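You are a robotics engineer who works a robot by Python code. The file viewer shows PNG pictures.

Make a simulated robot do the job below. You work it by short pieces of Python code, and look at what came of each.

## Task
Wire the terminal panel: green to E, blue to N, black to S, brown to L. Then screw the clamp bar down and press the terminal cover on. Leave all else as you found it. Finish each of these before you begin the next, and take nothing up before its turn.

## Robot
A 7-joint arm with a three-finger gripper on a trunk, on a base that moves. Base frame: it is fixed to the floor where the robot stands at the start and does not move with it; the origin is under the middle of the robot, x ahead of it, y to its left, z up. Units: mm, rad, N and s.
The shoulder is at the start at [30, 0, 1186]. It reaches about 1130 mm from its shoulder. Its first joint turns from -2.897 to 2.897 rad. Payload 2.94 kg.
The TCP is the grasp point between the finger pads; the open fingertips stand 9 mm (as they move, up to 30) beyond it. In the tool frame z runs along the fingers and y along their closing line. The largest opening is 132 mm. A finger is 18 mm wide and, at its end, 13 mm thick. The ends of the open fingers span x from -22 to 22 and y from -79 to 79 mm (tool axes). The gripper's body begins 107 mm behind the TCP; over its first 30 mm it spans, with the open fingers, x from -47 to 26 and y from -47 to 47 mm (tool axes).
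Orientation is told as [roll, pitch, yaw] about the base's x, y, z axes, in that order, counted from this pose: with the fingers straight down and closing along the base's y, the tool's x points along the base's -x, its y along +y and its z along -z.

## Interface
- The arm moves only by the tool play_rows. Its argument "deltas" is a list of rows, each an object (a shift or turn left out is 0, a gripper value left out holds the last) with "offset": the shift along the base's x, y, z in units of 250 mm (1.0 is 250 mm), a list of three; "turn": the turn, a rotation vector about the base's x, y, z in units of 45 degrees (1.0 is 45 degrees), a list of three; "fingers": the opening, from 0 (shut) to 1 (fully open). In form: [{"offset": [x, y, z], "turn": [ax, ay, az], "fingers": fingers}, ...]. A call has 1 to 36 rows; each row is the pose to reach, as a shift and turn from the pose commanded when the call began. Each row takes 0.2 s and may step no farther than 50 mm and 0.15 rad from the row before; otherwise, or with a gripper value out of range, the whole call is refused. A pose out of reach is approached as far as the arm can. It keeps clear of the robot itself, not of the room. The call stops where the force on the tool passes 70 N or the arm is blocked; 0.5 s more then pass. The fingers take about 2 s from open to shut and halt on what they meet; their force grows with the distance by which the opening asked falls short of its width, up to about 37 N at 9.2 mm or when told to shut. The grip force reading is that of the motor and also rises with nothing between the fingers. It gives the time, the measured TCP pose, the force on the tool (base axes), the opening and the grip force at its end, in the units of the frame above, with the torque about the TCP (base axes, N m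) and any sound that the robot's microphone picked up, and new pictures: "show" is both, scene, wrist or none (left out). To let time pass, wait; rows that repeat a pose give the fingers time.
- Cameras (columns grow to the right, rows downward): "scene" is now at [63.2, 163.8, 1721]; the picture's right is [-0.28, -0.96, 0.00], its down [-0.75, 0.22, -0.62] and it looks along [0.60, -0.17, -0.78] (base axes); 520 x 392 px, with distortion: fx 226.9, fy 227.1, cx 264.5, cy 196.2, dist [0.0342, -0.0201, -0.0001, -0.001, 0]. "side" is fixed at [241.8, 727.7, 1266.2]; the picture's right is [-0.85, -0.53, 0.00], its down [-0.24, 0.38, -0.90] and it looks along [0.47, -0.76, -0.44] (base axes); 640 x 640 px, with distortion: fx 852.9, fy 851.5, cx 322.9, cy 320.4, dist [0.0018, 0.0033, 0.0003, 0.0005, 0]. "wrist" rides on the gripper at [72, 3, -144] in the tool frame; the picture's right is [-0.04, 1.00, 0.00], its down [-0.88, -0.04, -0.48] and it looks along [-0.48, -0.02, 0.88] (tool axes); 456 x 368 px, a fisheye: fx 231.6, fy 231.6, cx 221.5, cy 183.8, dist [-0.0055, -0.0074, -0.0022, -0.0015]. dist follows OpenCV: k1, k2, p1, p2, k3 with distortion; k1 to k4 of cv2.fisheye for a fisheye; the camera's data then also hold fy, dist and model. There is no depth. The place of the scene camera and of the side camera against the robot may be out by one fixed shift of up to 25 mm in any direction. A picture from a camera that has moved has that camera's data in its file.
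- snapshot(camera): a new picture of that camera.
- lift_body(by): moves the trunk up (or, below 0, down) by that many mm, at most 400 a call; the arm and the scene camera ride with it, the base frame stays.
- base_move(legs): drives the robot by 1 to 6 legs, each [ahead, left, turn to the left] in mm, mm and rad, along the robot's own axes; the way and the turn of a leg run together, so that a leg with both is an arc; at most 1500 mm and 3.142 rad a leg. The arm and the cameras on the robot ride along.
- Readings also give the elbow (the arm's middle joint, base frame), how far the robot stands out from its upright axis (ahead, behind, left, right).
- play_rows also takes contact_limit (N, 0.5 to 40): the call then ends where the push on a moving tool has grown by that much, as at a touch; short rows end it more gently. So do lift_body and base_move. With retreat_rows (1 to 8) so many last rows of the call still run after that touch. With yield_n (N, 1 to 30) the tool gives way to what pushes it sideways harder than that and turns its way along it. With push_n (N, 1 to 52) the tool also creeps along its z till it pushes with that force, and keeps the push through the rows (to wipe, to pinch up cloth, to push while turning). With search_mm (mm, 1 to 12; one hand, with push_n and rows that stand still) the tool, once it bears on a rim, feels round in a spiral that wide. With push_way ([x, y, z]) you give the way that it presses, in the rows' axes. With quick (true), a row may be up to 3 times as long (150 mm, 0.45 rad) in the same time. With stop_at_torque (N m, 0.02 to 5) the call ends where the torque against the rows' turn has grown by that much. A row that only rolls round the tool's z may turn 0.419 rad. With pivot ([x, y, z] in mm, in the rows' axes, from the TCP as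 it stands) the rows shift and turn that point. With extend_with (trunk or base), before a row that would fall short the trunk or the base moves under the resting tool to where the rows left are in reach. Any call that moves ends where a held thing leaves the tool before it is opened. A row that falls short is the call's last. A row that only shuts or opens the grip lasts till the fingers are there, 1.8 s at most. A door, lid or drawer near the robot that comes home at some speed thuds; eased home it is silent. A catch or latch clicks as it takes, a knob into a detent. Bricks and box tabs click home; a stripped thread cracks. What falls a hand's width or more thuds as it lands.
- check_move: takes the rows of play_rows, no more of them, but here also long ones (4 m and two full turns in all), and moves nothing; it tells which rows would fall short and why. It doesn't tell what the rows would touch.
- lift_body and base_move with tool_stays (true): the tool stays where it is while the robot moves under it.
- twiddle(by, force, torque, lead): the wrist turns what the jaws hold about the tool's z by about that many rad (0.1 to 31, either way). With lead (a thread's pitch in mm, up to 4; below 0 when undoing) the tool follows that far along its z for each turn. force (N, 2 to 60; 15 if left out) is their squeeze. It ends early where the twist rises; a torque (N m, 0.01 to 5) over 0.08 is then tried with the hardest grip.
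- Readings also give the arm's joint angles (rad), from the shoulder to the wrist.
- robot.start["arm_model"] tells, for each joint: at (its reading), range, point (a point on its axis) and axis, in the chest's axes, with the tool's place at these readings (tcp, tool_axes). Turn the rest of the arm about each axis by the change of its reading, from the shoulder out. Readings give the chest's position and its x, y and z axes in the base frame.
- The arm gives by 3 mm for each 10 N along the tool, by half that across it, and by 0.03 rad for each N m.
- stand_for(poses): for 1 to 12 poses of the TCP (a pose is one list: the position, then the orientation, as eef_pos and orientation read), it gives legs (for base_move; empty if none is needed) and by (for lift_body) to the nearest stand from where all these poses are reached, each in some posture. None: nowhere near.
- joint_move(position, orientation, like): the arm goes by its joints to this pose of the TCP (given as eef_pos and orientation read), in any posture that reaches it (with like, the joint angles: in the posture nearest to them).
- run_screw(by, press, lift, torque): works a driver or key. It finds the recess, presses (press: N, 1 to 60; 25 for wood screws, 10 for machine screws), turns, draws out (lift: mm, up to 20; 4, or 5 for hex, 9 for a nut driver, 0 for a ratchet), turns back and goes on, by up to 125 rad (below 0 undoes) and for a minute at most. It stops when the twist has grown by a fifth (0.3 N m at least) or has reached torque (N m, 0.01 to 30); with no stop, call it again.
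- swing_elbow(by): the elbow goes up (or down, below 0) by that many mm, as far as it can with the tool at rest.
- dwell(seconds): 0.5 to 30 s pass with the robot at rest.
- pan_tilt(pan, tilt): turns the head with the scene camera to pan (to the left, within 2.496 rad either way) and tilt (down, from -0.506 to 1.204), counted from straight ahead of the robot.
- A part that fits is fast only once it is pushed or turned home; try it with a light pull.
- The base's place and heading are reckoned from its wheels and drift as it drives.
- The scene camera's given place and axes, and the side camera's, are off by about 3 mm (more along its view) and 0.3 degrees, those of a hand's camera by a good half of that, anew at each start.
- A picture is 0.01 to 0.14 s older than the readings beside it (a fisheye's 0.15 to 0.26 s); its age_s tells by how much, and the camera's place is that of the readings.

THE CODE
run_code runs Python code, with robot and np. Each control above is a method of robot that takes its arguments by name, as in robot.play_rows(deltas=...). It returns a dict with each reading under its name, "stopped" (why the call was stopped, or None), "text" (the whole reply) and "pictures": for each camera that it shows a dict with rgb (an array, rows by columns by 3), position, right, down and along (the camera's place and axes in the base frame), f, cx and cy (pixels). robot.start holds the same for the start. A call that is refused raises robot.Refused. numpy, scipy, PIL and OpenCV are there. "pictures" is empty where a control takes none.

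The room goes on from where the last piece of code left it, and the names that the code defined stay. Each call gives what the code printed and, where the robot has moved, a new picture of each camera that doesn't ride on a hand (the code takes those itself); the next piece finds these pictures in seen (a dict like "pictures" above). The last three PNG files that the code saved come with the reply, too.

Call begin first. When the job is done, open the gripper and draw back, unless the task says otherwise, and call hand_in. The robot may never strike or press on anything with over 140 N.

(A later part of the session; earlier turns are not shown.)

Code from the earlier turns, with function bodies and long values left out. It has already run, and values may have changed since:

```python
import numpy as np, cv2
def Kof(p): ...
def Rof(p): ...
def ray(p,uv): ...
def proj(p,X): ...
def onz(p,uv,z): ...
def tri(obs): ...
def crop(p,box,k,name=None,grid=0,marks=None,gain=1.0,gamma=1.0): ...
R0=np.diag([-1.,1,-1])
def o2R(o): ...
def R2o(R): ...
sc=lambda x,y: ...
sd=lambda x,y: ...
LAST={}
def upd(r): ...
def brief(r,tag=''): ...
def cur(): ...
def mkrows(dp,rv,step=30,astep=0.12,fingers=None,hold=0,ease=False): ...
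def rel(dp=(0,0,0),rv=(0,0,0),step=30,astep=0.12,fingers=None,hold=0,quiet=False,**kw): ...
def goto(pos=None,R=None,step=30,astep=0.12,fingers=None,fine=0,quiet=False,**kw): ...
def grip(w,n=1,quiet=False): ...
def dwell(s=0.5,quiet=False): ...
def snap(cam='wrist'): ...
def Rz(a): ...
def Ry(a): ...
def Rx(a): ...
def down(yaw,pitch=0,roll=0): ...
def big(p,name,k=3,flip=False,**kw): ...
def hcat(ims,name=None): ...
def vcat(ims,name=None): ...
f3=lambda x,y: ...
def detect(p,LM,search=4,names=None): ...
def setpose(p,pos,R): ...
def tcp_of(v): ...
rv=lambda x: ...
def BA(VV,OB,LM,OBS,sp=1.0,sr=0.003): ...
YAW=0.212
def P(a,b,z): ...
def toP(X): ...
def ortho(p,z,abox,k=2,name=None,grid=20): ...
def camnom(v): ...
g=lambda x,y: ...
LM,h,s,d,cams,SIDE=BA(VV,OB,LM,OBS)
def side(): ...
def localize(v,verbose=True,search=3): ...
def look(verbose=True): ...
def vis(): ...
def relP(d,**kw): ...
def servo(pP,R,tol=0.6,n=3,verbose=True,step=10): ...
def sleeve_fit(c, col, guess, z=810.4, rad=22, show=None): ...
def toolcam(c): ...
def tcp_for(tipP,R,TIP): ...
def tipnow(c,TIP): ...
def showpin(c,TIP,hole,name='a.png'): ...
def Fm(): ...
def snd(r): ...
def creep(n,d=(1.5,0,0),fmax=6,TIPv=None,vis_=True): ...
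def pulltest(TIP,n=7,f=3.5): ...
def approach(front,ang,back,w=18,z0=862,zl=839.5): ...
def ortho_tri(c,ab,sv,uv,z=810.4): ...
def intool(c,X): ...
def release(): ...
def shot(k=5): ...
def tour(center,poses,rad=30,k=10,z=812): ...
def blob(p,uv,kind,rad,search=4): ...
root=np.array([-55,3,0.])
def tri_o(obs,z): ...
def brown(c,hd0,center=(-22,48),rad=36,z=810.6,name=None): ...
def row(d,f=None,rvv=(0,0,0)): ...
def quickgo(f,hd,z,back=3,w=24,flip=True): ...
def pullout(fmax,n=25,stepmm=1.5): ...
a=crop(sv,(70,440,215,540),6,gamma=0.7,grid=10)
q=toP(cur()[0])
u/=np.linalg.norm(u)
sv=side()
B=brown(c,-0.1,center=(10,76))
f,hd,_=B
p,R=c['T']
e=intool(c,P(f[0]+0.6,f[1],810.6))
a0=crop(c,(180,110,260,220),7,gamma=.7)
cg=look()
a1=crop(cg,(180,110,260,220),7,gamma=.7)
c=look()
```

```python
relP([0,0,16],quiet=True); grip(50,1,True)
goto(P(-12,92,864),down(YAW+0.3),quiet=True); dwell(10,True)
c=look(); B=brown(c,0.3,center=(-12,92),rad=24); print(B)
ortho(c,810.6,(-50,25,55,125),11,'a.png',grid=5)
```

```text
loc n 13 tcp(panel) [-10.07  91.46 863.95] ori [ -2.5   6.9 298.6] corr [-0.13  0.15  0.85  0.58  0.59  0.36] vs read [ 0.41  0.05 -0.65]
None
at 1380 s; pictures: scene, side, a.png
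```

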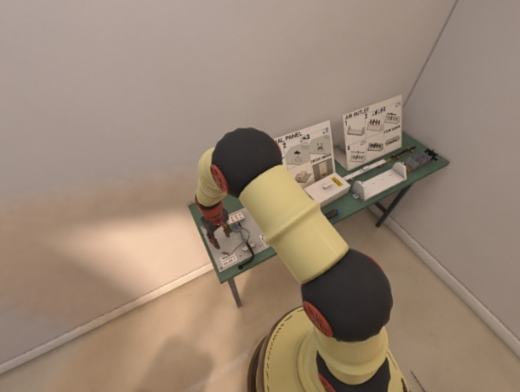

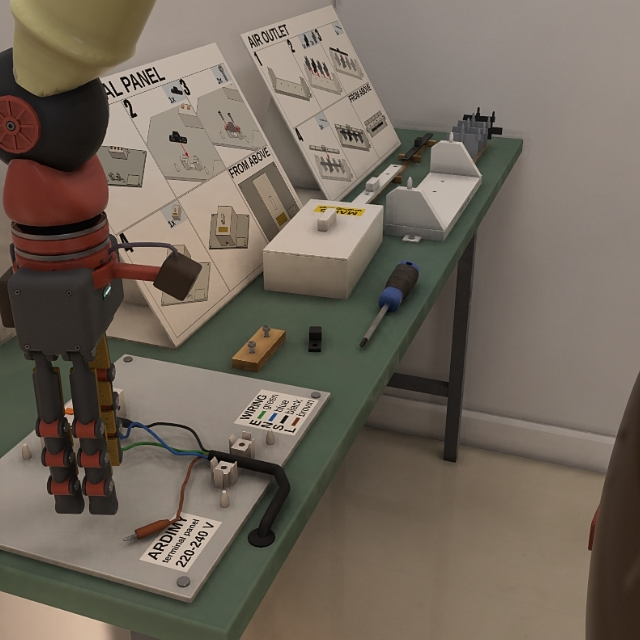

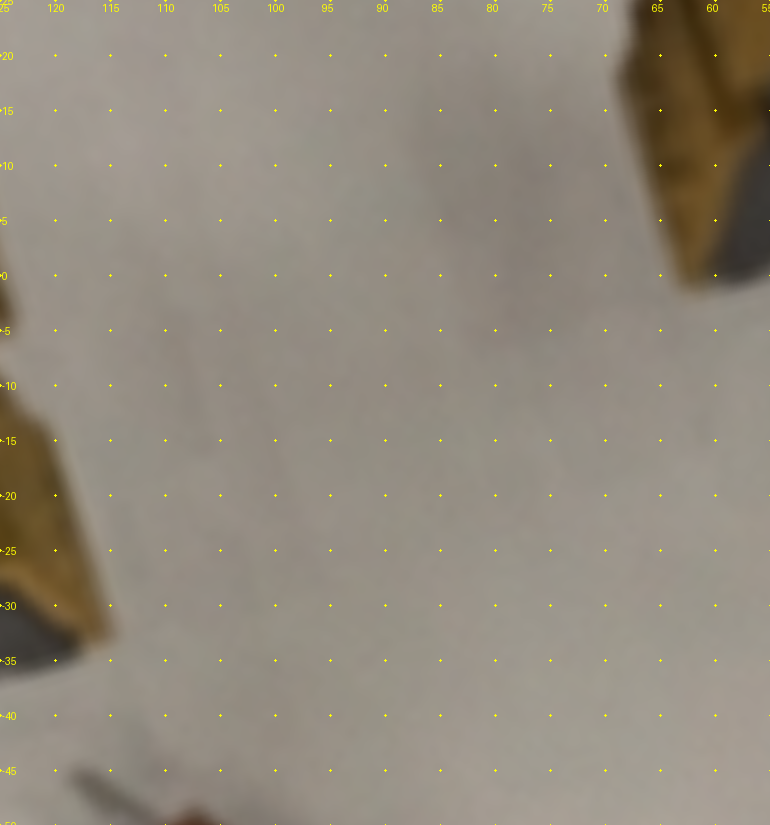

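```python
goto(P(-62,95,862),down(YAW+1.0),quiet=True); dwell(1,True)
for i in range(3):
    c=look(False); B=brown(c,1.0,center=(-64,96),rad=26); print(B,LAST['time_s'],len(c['obs'])); 
    if i<2: dwell(4,True)
ortho(c,810.6,(-105,-25,45,130),10,'a.png',grid=5)
```

```text
(array([-47.52, 109.69]), np.float64(0.8692072645377792), np.float64(24.957834229128686)) 1385.6 7
(array([-53.99, 109.55]), np.float64(0.9355828201984607), np.float64(27.32933828623069)) 1389.8 8
(array([-48.07, 109.81]), np.float64(0.8758208688519707), np.float64(26.810624297319073)) 1394.1 7
at 1394 s; pictures: scene, side, a.png
```

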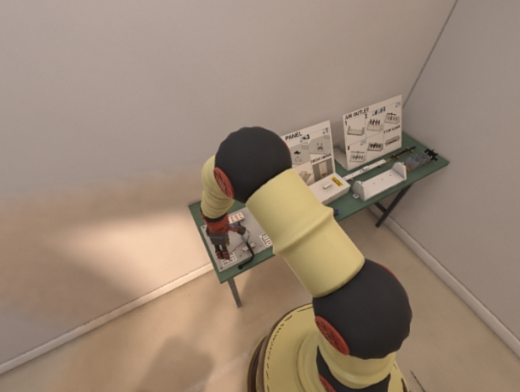

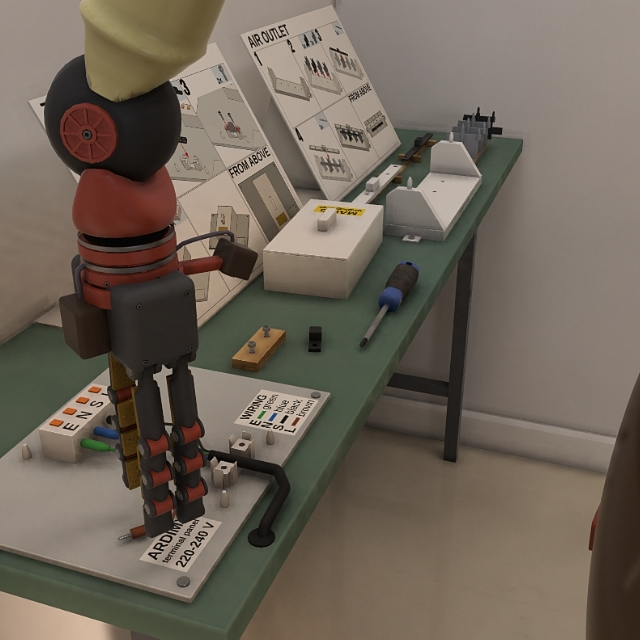

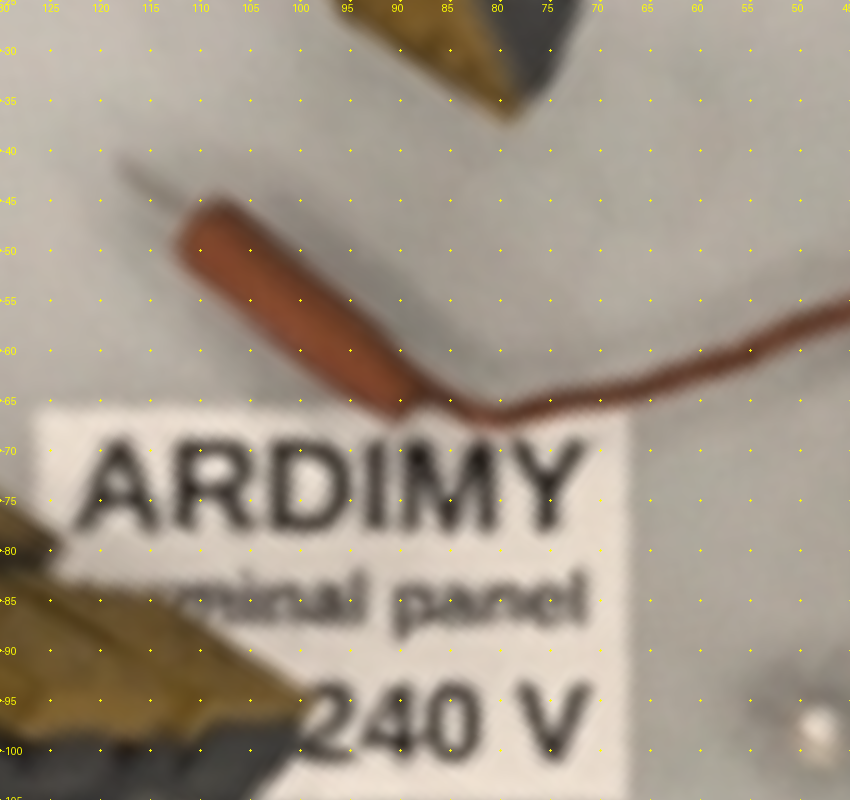

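```python
c=approach((-50.3,109.9),0.9,22.5,w=30,z0=858,zl=845)
r=relP([0,0,-13],step=1.5,contact_limit=3); dwell(.5,True)
c=look(); a0=crop(c,(180,110,260,220),7,gamma=.7)
grip(13,1,True); dwell(1,True); c=look(); a1=crop(c,(180,110,260,220),7,gamma=.7)
hcat([a0,a1],'a.png'); print(onz(toolcam(c),(220.6,188.5),23.5))
```

```text
servo n 7 at [-63.67  92.15 856.62] err [ 0.39  0.06 -1.38] rot err [ 0.  -1.1  1.1] iters 1
servo n 8 at [-64.43  91.37 844.98] err [-0.38 -0.72 -0.02] rot err [-0.9 -1.6  0.7] iters 2
 t 1408.7 pos [621.8, 340.8, 836.6] ori [0.001, -0.002, 1.111] F [-0.7, 0.5, 0.4] T [-0.02, -0.01, -0.03] w 30.1 gf 0.0 stop stopped in row 8: the force on the tool changed by as much as was asked; the commanded pose now lies on the row's line, as far along as the tool got ["joints allow a turn about the tool's z of: [3.665, -2.269]", "stopped in row 8: the force on the tool changed by as much as was asked; the commanded pose now lies on the row's line, as far along as the tool got"]
loc n 8 tcp(panel) [-64.81  91.54 835.66] ori [  1.3  -1.2 899.8] corr [-0.91  0.15 -0.3   0.46  1.04 -0.65] vs read [0.87 0.43 0.36]
loc n 8 tcp(panel) [-64.51  91.73 835.95] ori [  1.5   0.6 899.9] corr [-0.6   0.07 -0.09  0.29  1.02 -0.83] vs read [0.96 0.14 0.35]
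[-23.75  -0.09  23.5 ]
at 1412 s; pictures: scene, side, a.png
```

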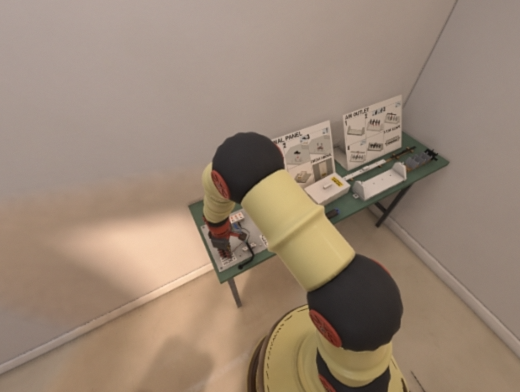

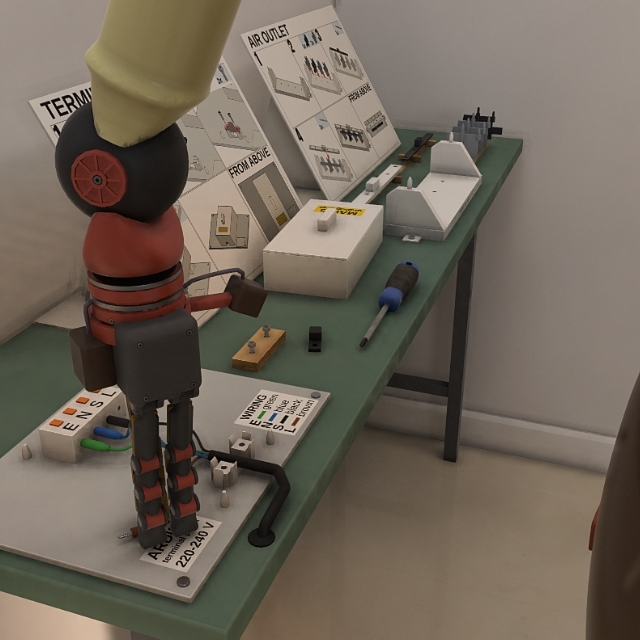

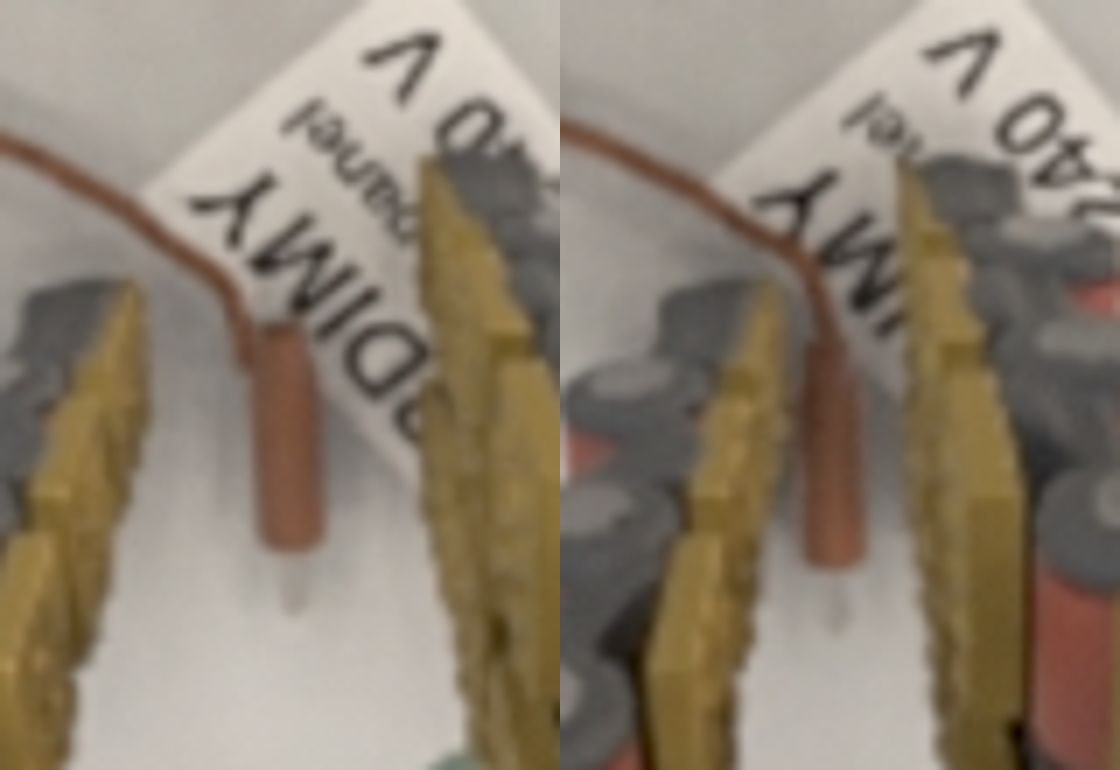

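```python
p,R=cur(); rel(R@np.array([-1.5,-0.5,0]),quiet=True)
r=relP([0,0,-3],step=0.7,contact_limit=2.5); dwell(.5,True)
grip(0,1); dwell(.5,True); cg=look(); a1=crop(cg,(180,110,260,220),7,gamma=.7)
relP([0,-2,10],step=3,quiet=True); dwell(.5); c=look(); sv=side()
hcat([a1,crop(c,(180,110,260,220),7,gamma=.7),crop(sv,(105,480,205,560),9,gamma=.7)],'b.png')
TIP=np.array([-33.5,0,23.7]); showpin(c,TIP,'hL')
```

```text
t 1415.7 pos [622.4, 341.9, 834.4] ori [0.002, 0.0, 1.111] F [-0.3, 0.1, 0.3] T [0.02, 0.04, 0.02] w 13.3 gf 0.2 stop stopped in row 5: the force on the tool changed by as much as was asked; the commanded pose now lies on the row's line, as far along as the tool got ["joints allow a turn about the tool's z of: [3.665, -2.269]", "stopped in row 5: the force on the tool changed by as much as was asked; the commanded pose now lies on the row's line, as far along as the tool got"]
 t 1417.4 pos [622.6, 341.8, 834.5] ori [0.001, 0.002, 1.111] F [0.0, -0.3, -0.9] T [-0.03, -0.01, -0.02] w 8.1 gf 36.6 stop None ['mean force: [-0.04, -0.04, 0.07]', "joints allow a turn about the tool's z of: [3.665, -2.269]"]
loc n 8 tcp(panel) [-63.56  92.58 834.52] ori [  2.4   3.1 899.3] corr [ 0.5   0.52  0.08  0.4   0.89 -0.75] vs read [ 0.9  -0.42  0.02]
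 t 1419.7 pos [625.2, 339.3, 842.8] ori [0.001, 0.002, 1.111] F [-0.6, -0.2, -0.6] T [0.01, -0.01, 0.02] w 8.1 gf 36.8 stop None ['mean force: [0.11, -0.11, 0.21]']
loc n 8 tcp(panel) [-63.18  90.29 844.08] ori [  1.9   1.6 899.3] corr [-1.11 -0.2   0.    0.14  1.18  0.35] vs read [-0.65  0.27  1.28]
tip [-42.4  116.52 820.33]
at 1420 s; pictures: scene, side, a.png
```

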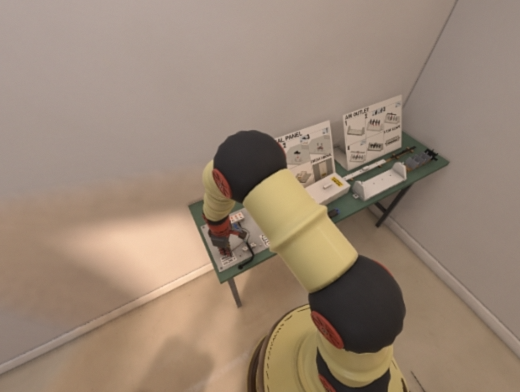

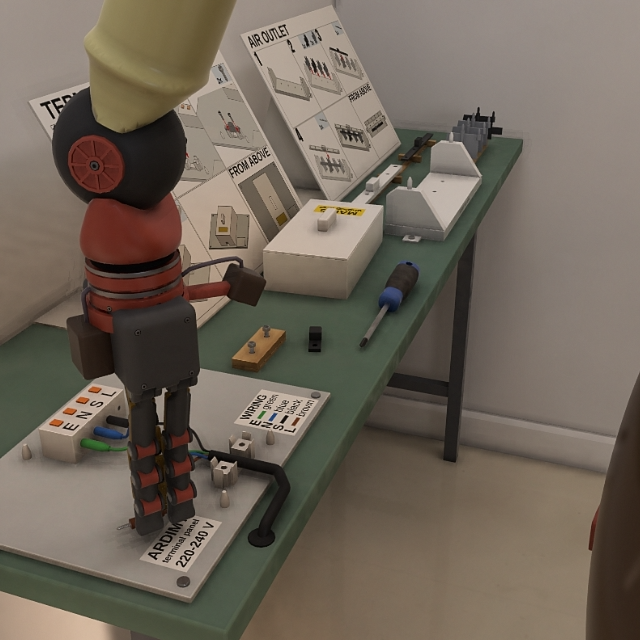

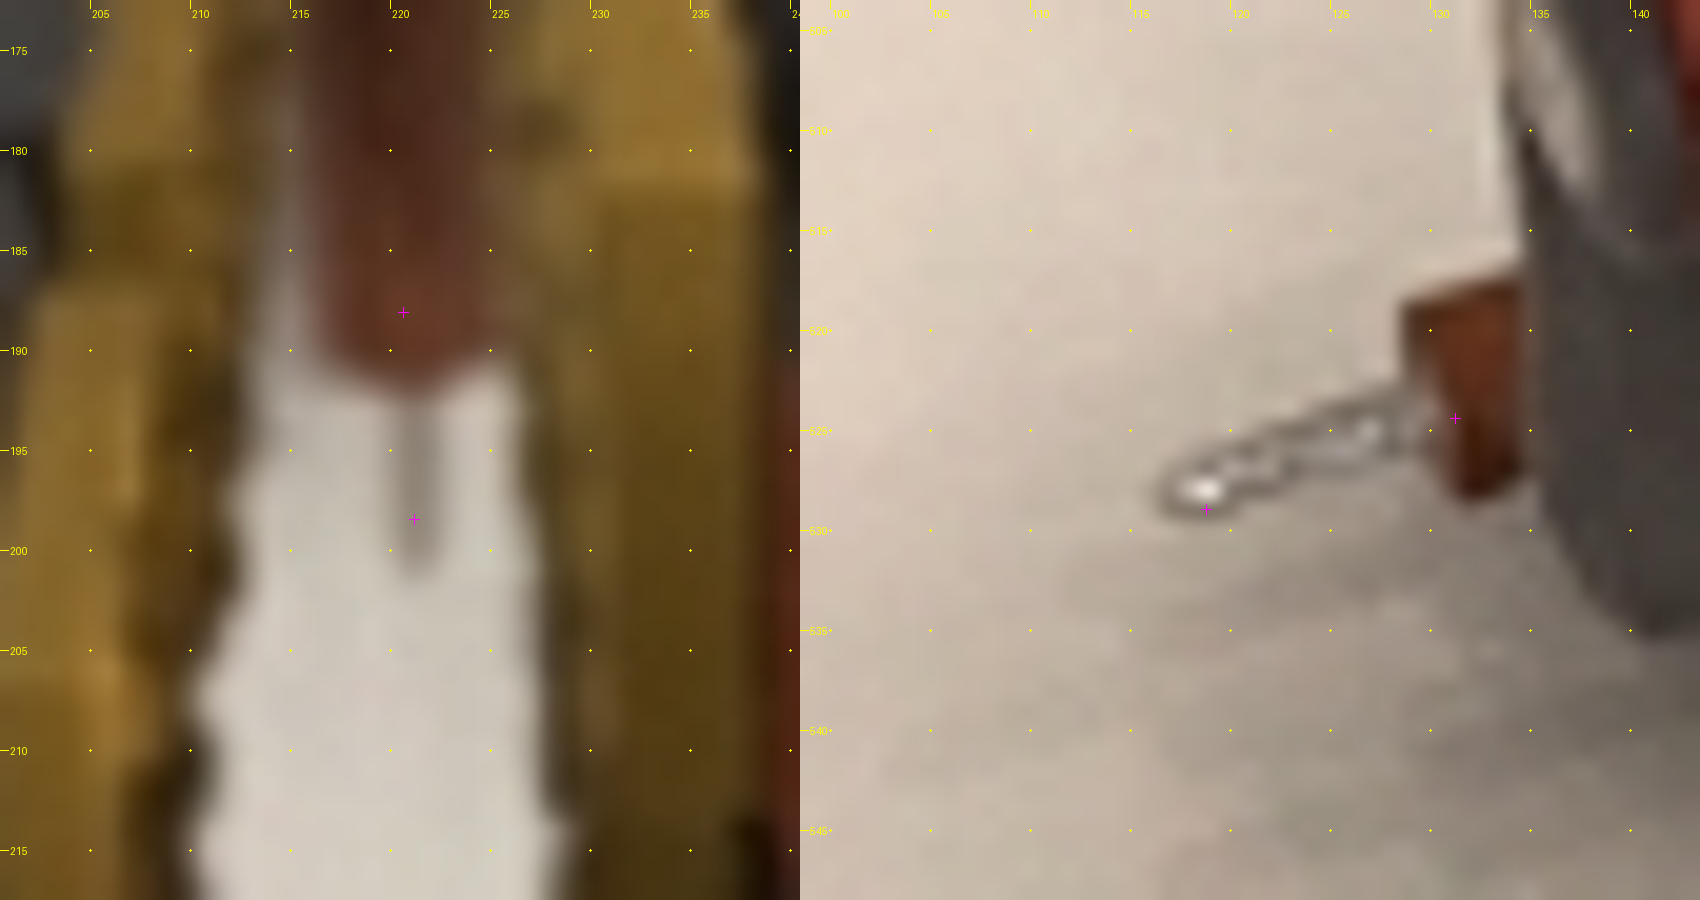

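```python
X,res=tri([(c,(221.2,201.3)),(SIDE,(116.3,528.4))]); TIP=intool(c,X); print(X,toP(X),res,TIP)
```

```text
[640.18 371.09 821.72] [-41.2  117.96 821.72] [array([ 0. , -0.1]), array([-0.1, -0. ])] [-35.37  -0.05  22.3 ]
at 1420 s; pictures: none, as the robot has not moved
```

```python
c=look(); sv=side()
print(toP(c['T'][0]), tipnow(c,TIP), Fm())
big(c,'a.png',2)
u=proj(sv,P(-10,20,815))
crop(sv,(u[0]-140,u[1]-110,u[0]+140,u[1]+90),4,'b.png',gain=1.3)
ortho(c,815,(-110,80,-70,140),4,'c.png')
```

```text
loc n 8 tcp(panel) [-63.19  90.29 844.09] ori [  2.    1.6 899.4] corr [-1.12 -0.2   0.01  0.19  1.2   0.44] vs read [-0.65  0.26  1.29]
[-63.19  90.29 844.09] [-41.21 117.96 821.73] [ 0.29  0.59 -0.08]
at 1420 s; pictures: scene, side, a.png, b.png, c.png
```

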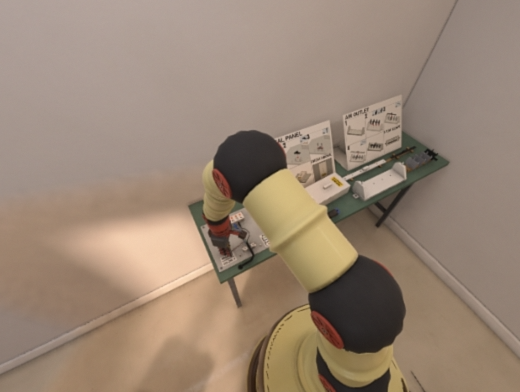

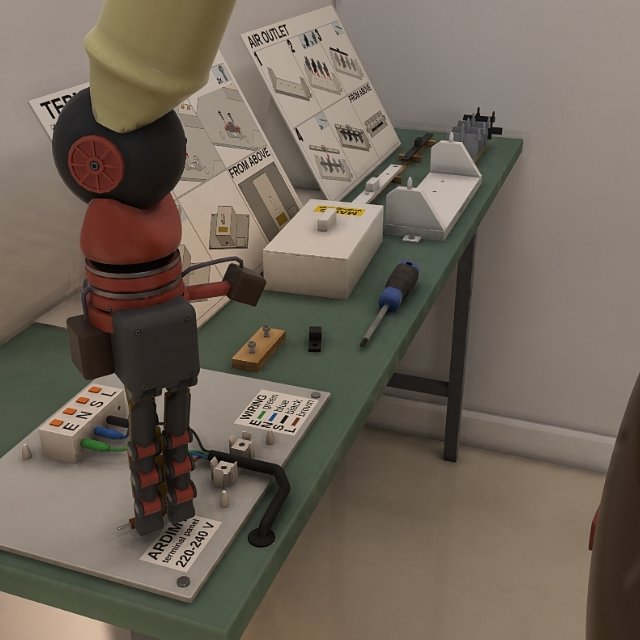

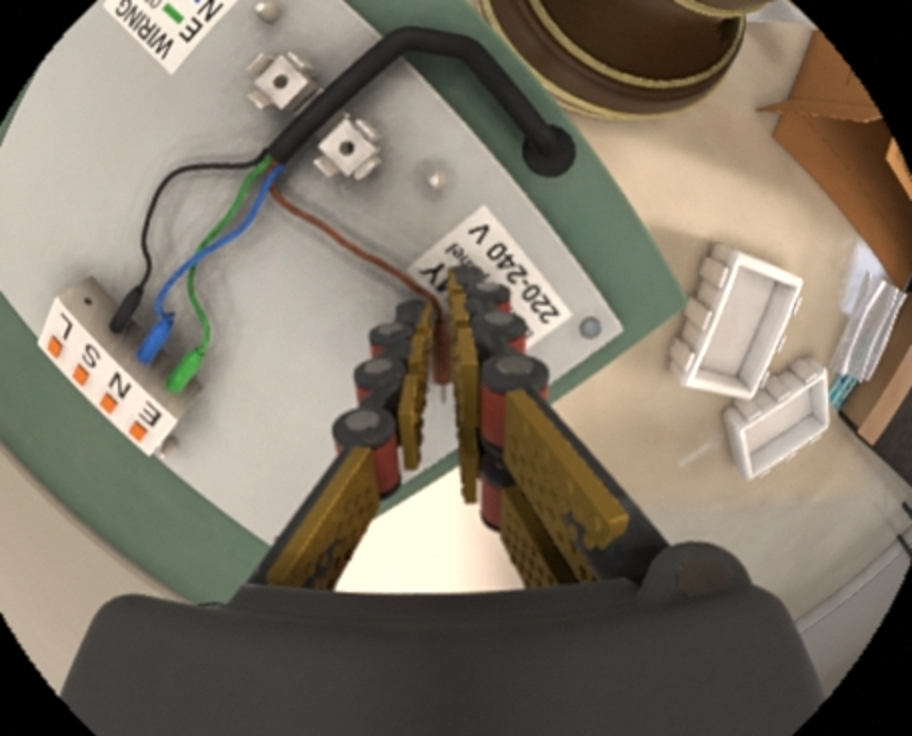

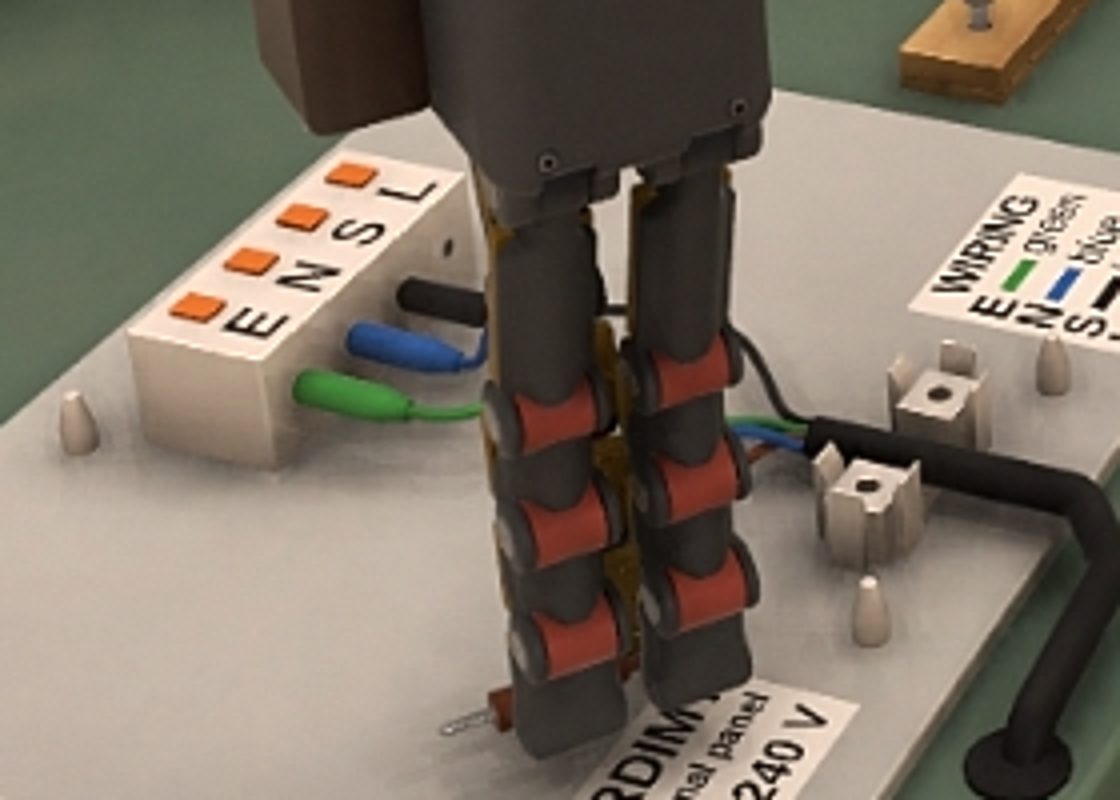

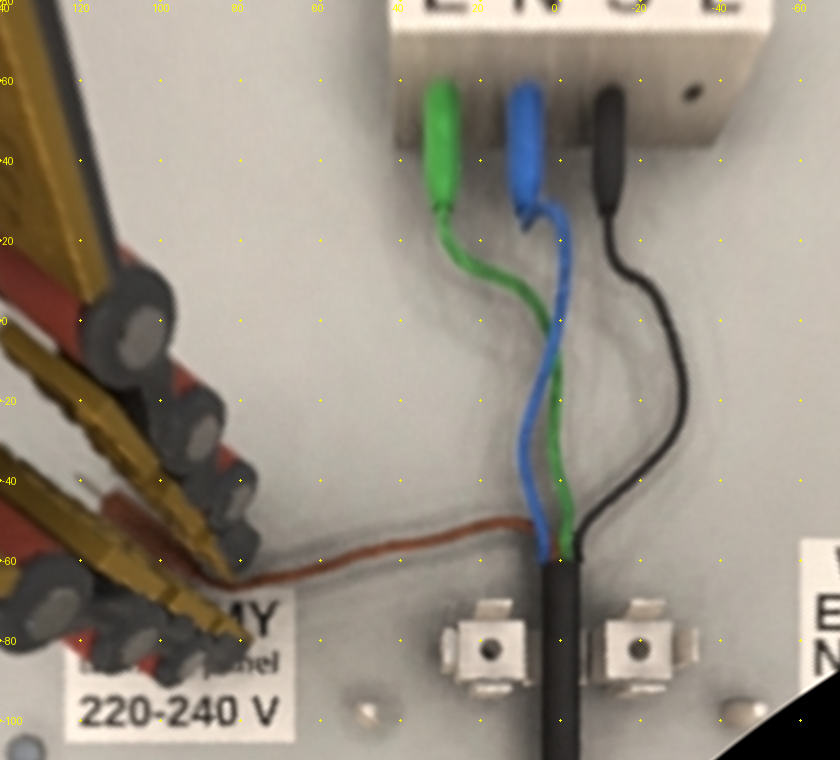

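```python
def arcto(angd,r,z,yaw):
    an=np.radians(angd)
    goto(P(-55+r*np.cos(an),3+r*np.sin(an),z),Rz(YAW+yaw)@R0,step=8,quiet=True)
    F=Fm(); print(angd,toP(cur()[0]),'F',F,'w',LAST['grip_width'],snd(LAST)); return np.linalg.norm(F)
for args in [(85,78,858,0.9),(75,70,872,0.9),(55,68,874,0.8),(35,66,876,0.6),(15,64,876,0.3)]:
    if arcto(*args)>3.5: break
c=look(); sv=side()
big(c,'a.png',2)
u=proj(sv,P(-10,20,815))
crop(sv,(u[0]-140,u[1]-110,u[0]+140,u[1]+90),4,'b.png',gain=1.3)
```

```text
85 [-48.85  81.87 858.9 ] F [ 0.13  0.13 -0.09] w 8.1 []
75 [-38.42  68.98 871.8 ] F [0.05 0.53 0.08] w 8.1 []
55 [-14.48  59.53 873.6 ] F [0.21 0.74 0.02] w 8.1 []
35 [ -1.94  40.78 876.3 ] F [0.12 0.08 0.37] w 8.1 []
15 [  6.68  20.   876.6 ] F [-0.17  0.37  0.12] w 8.1 []
loc n 8 tcp(panel) [  6.98  20.55 876.46] ori [ -0.8  -1.1 295.2] corr [-0.19  0.18  0.24 -0.12  0.85  0.67] vs read [ 0.3   0.55 -0.14]
at 1428 s; pictures: scene, side, a.png, b.png
```

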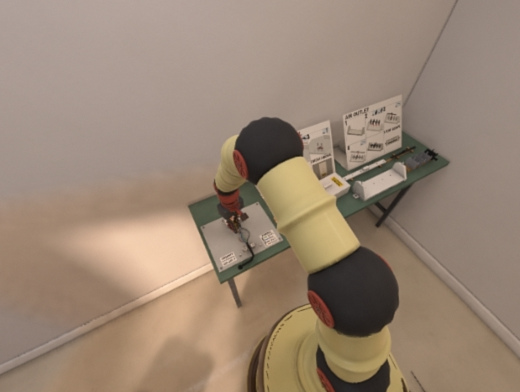

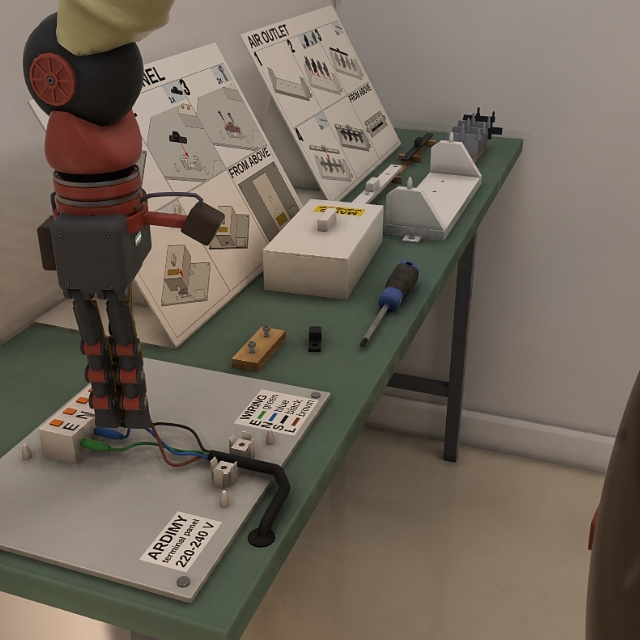

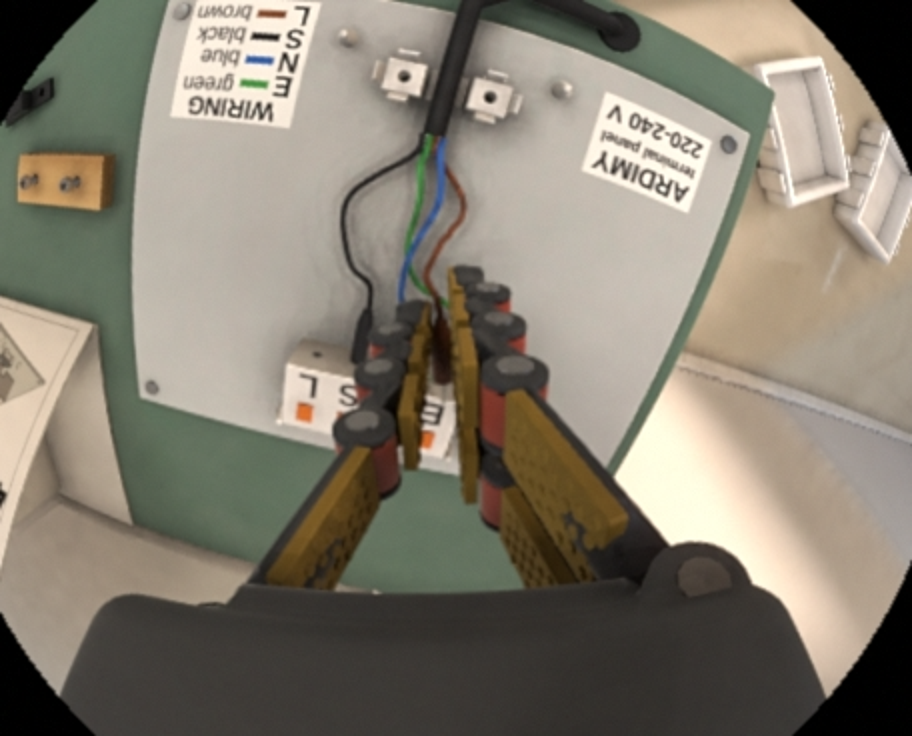

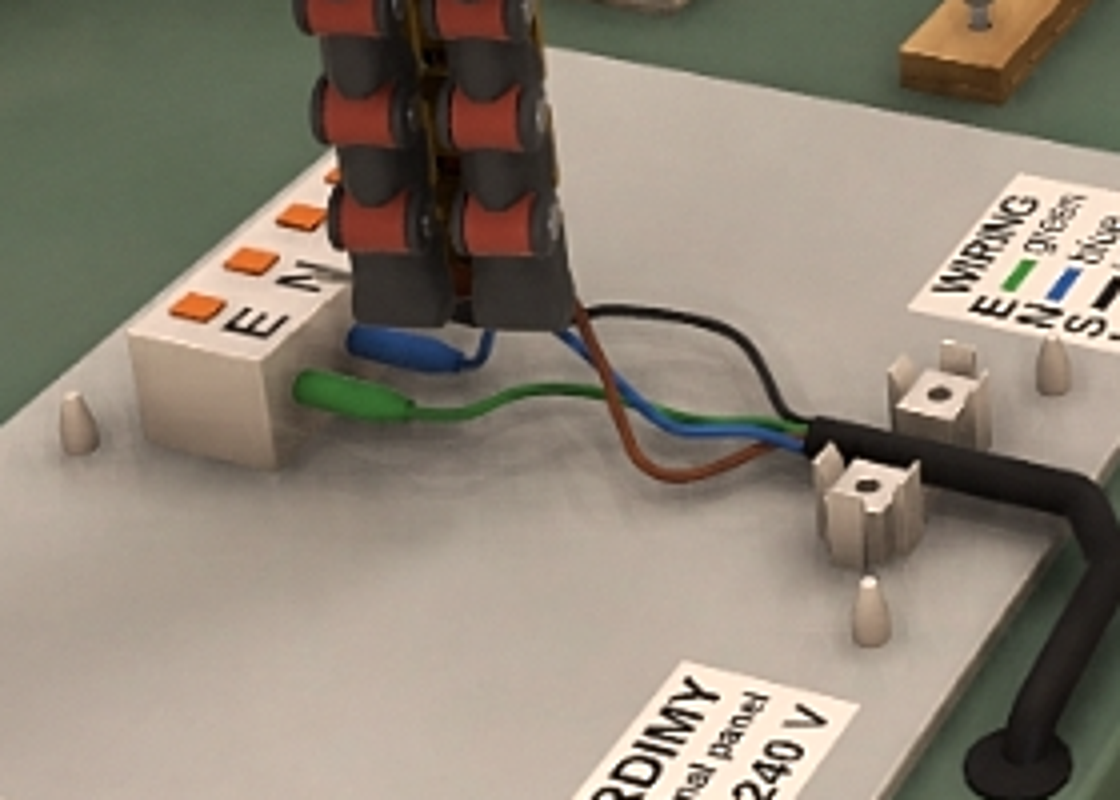

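```python
for args in [(-5,62,876,0.1),(-25,64,876,0.0),(-40,70,874,0.0)]:
    if arcto(*args)>3.5: break
Rn=Rz(YAW)@Rx(0.4)@R0
t=tcp_for((44.5,-30,822.4),Rn,TIP); print(t)
goto(P(t[0]-8,t[1]-16,t[2]+22),Rn,step=6,quiet=True); print(Fm())
c=look(); sv=side()
big(c,'a.png',2)
u=proj(sv,P(-10,-10,815))
crop(sv,(u[0]-140,u[1]-110,u[0]+140,u[1]+90),4,'b.png',gain=1.3)
```

```text
-5 [  5.95  -1.43 876.3 ] F [-0.1   0.24  0.36] w 8.1 []
-25 [  2.21 -22.62 876.3 ] F [ 0.37 -0.25  0.02] w 8.1 []
-40 [  0.15 -44.06 873.1 ] F [-0.18  0.19 -0.35] w 8.1 []
[  9.13 -38.64 842.96]
[-0.42  0.35 -0.43]
loc n 9 tcp(panel) [  1.45 -54.64 863.81] ori [399.   -5.    1.8] corr [-0.39  0.02  1.25 -1.96  0.94 -1.04] vs read [-1.38 -0.18 -0.09]
at 1435 s; pictures: scene, side, a.png, b.png
```

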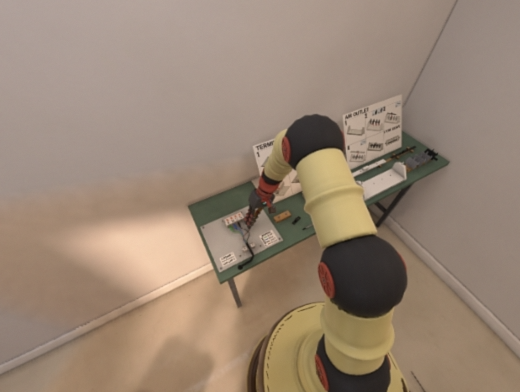

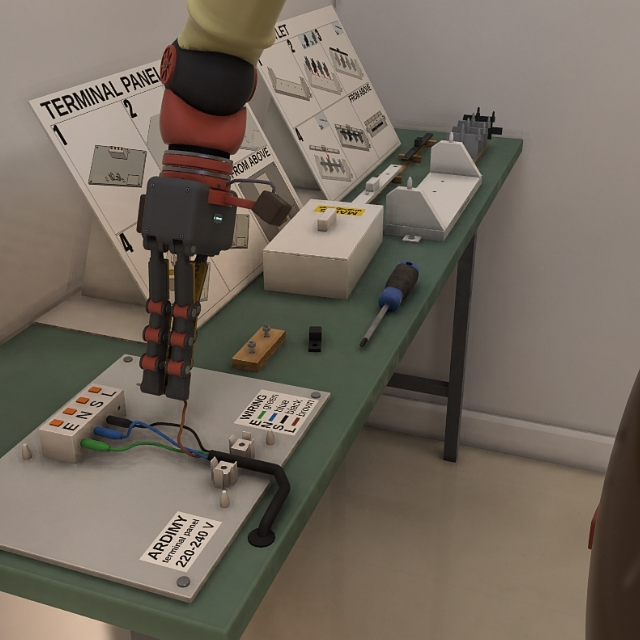

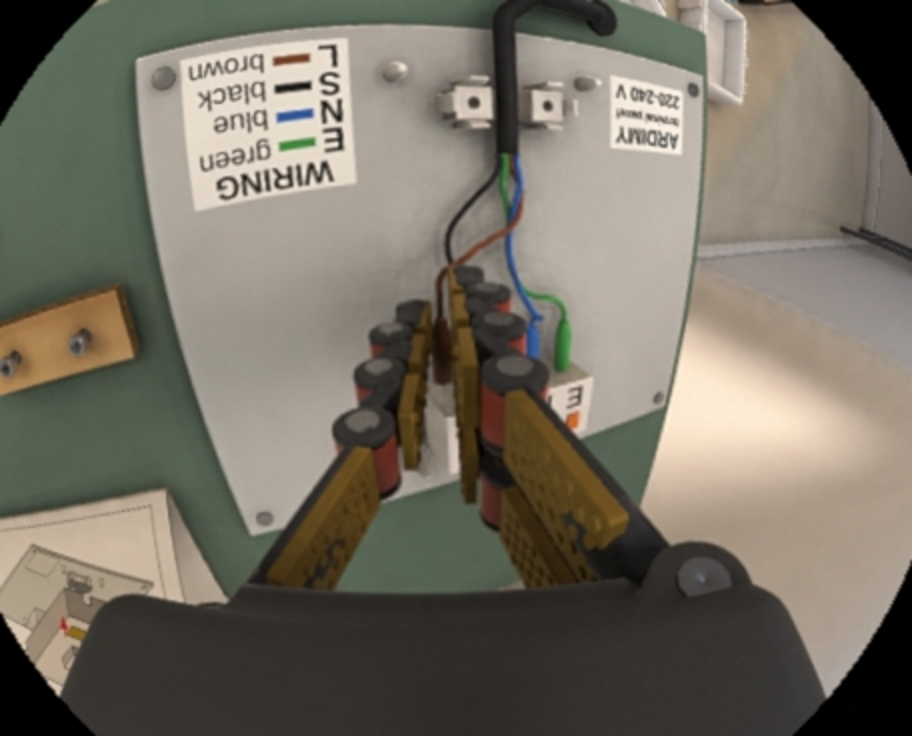

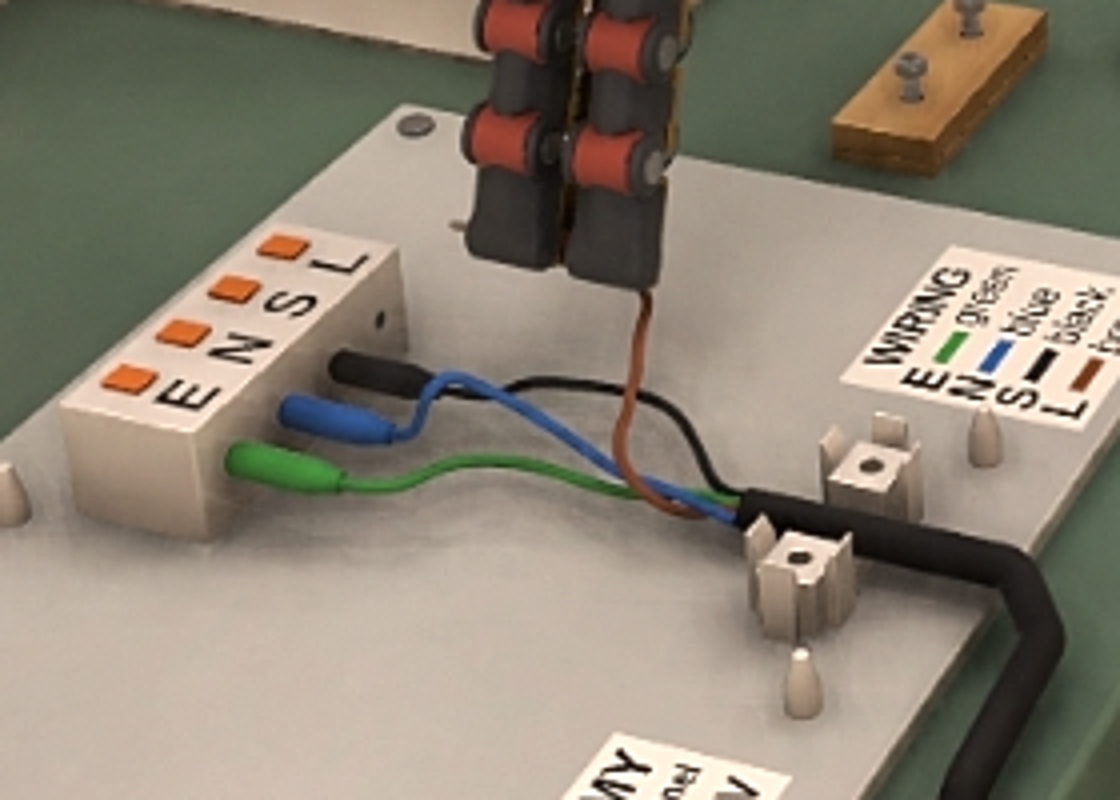

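```python
goto(P(t[0]-6,t[1]-14,t[2]+1),Rn,step=4,quiet=True); print(Fm())
goto(P(t[0]-2,t[1]-4,t[2]),Rn,step=3,quiet=True); print(Fm())
c=servo(t,Rn,tol=0.5,n=4); print(Fm())
showpin(c,TIP,'hL'); big(c,'b.png',2)
```

```text
[ 0.1  -0.16 -0.07]
[ 0.31 -0.17 -0.42]
servo n 9 at [  8.29 -39.06 843.02] err [-0.84 -0.41  0.06] rot err [ 5.5 -3.  -3.3] iters 4
[0.69 0.03 0.25]
tip [ 43.55 -30.39 822.28]
at 1443 s; pictures: scene, side, a.png, b.png
```

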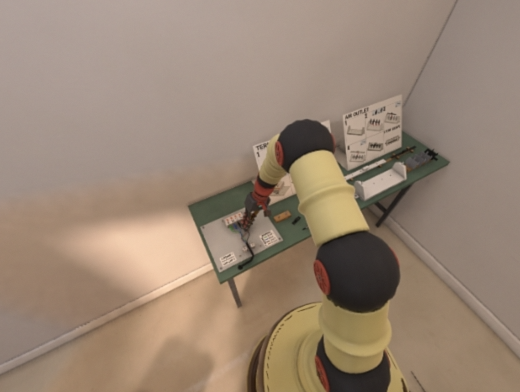

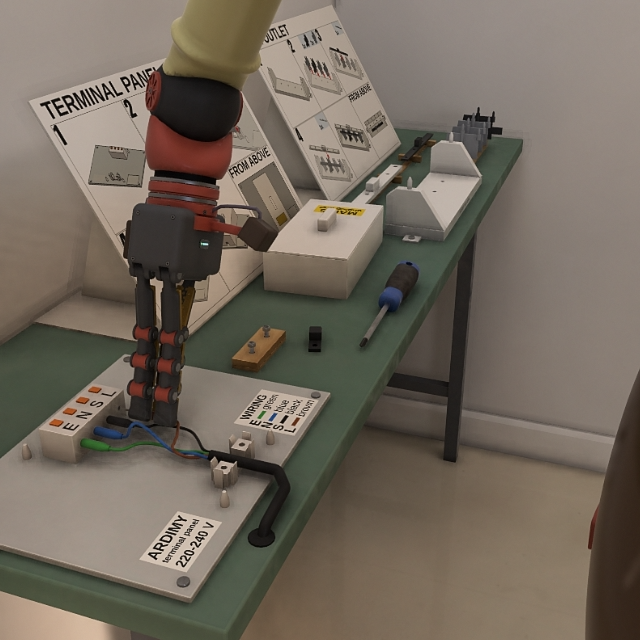

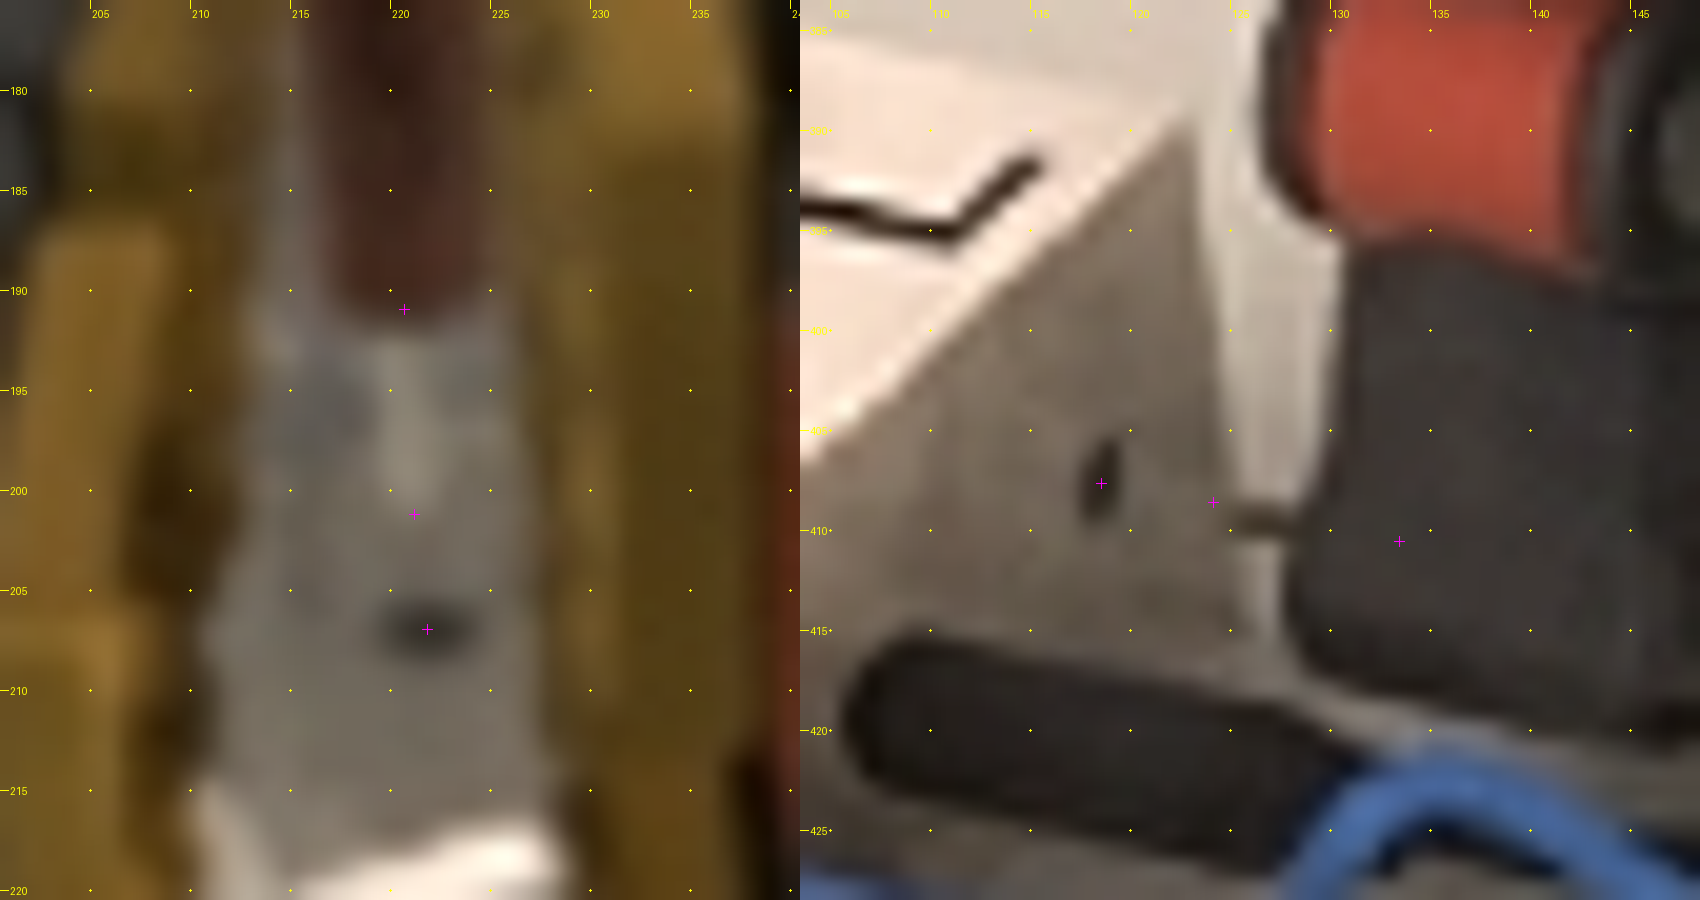

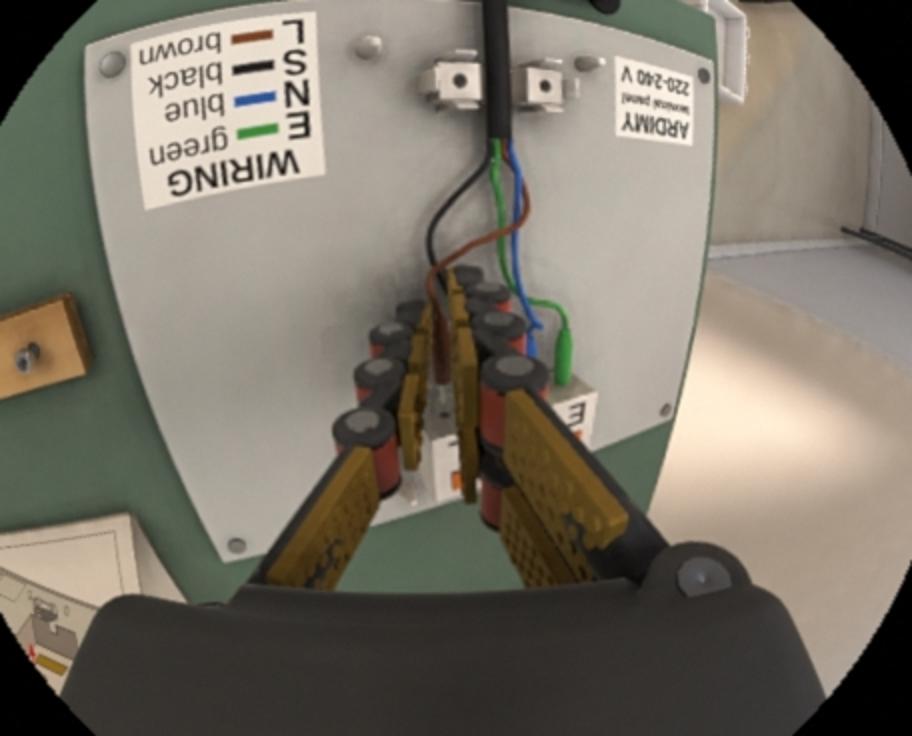

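```python
c=creep(8,d=(1.5,0.08,0.08),fmax=5)
showpin(c,TIP,'hL')
```

```text
tip [ 44.7  -29.93 822.62] F [-0.05  0.02  0.24] w 8.4 []
tip [ 47.11 -29.46 823.09] F [0.13 0.09 0.24] w 8.4 []
tip [ 47.71 -29.8  822.15] F [-0.03 -0.04  0.47] w 8.4 []
tip [ 49.6  -29.88 822.07] F [-0.   -0.01  0.17] w 8.4 []
tip [ 50.37 -30.19 822.13] F [0.3  0.33 0.21] w 8.1 []
tip [ 50.86 -29.87 822.99] F [-1.39 -0.95 -2.13] w 8.1 []
tip [ 53.13 -30.11 822.64] F [-3.2  -0.62 -0.51] w 8.1 []
tip [ 54.59 -30.06 822.68] F [-3.3  -0.85 -0.5 ] w 8.1 []
tip [ 54.59 -30.06 822.68]
at 1452 s; pictures: scene, side, a.png
```

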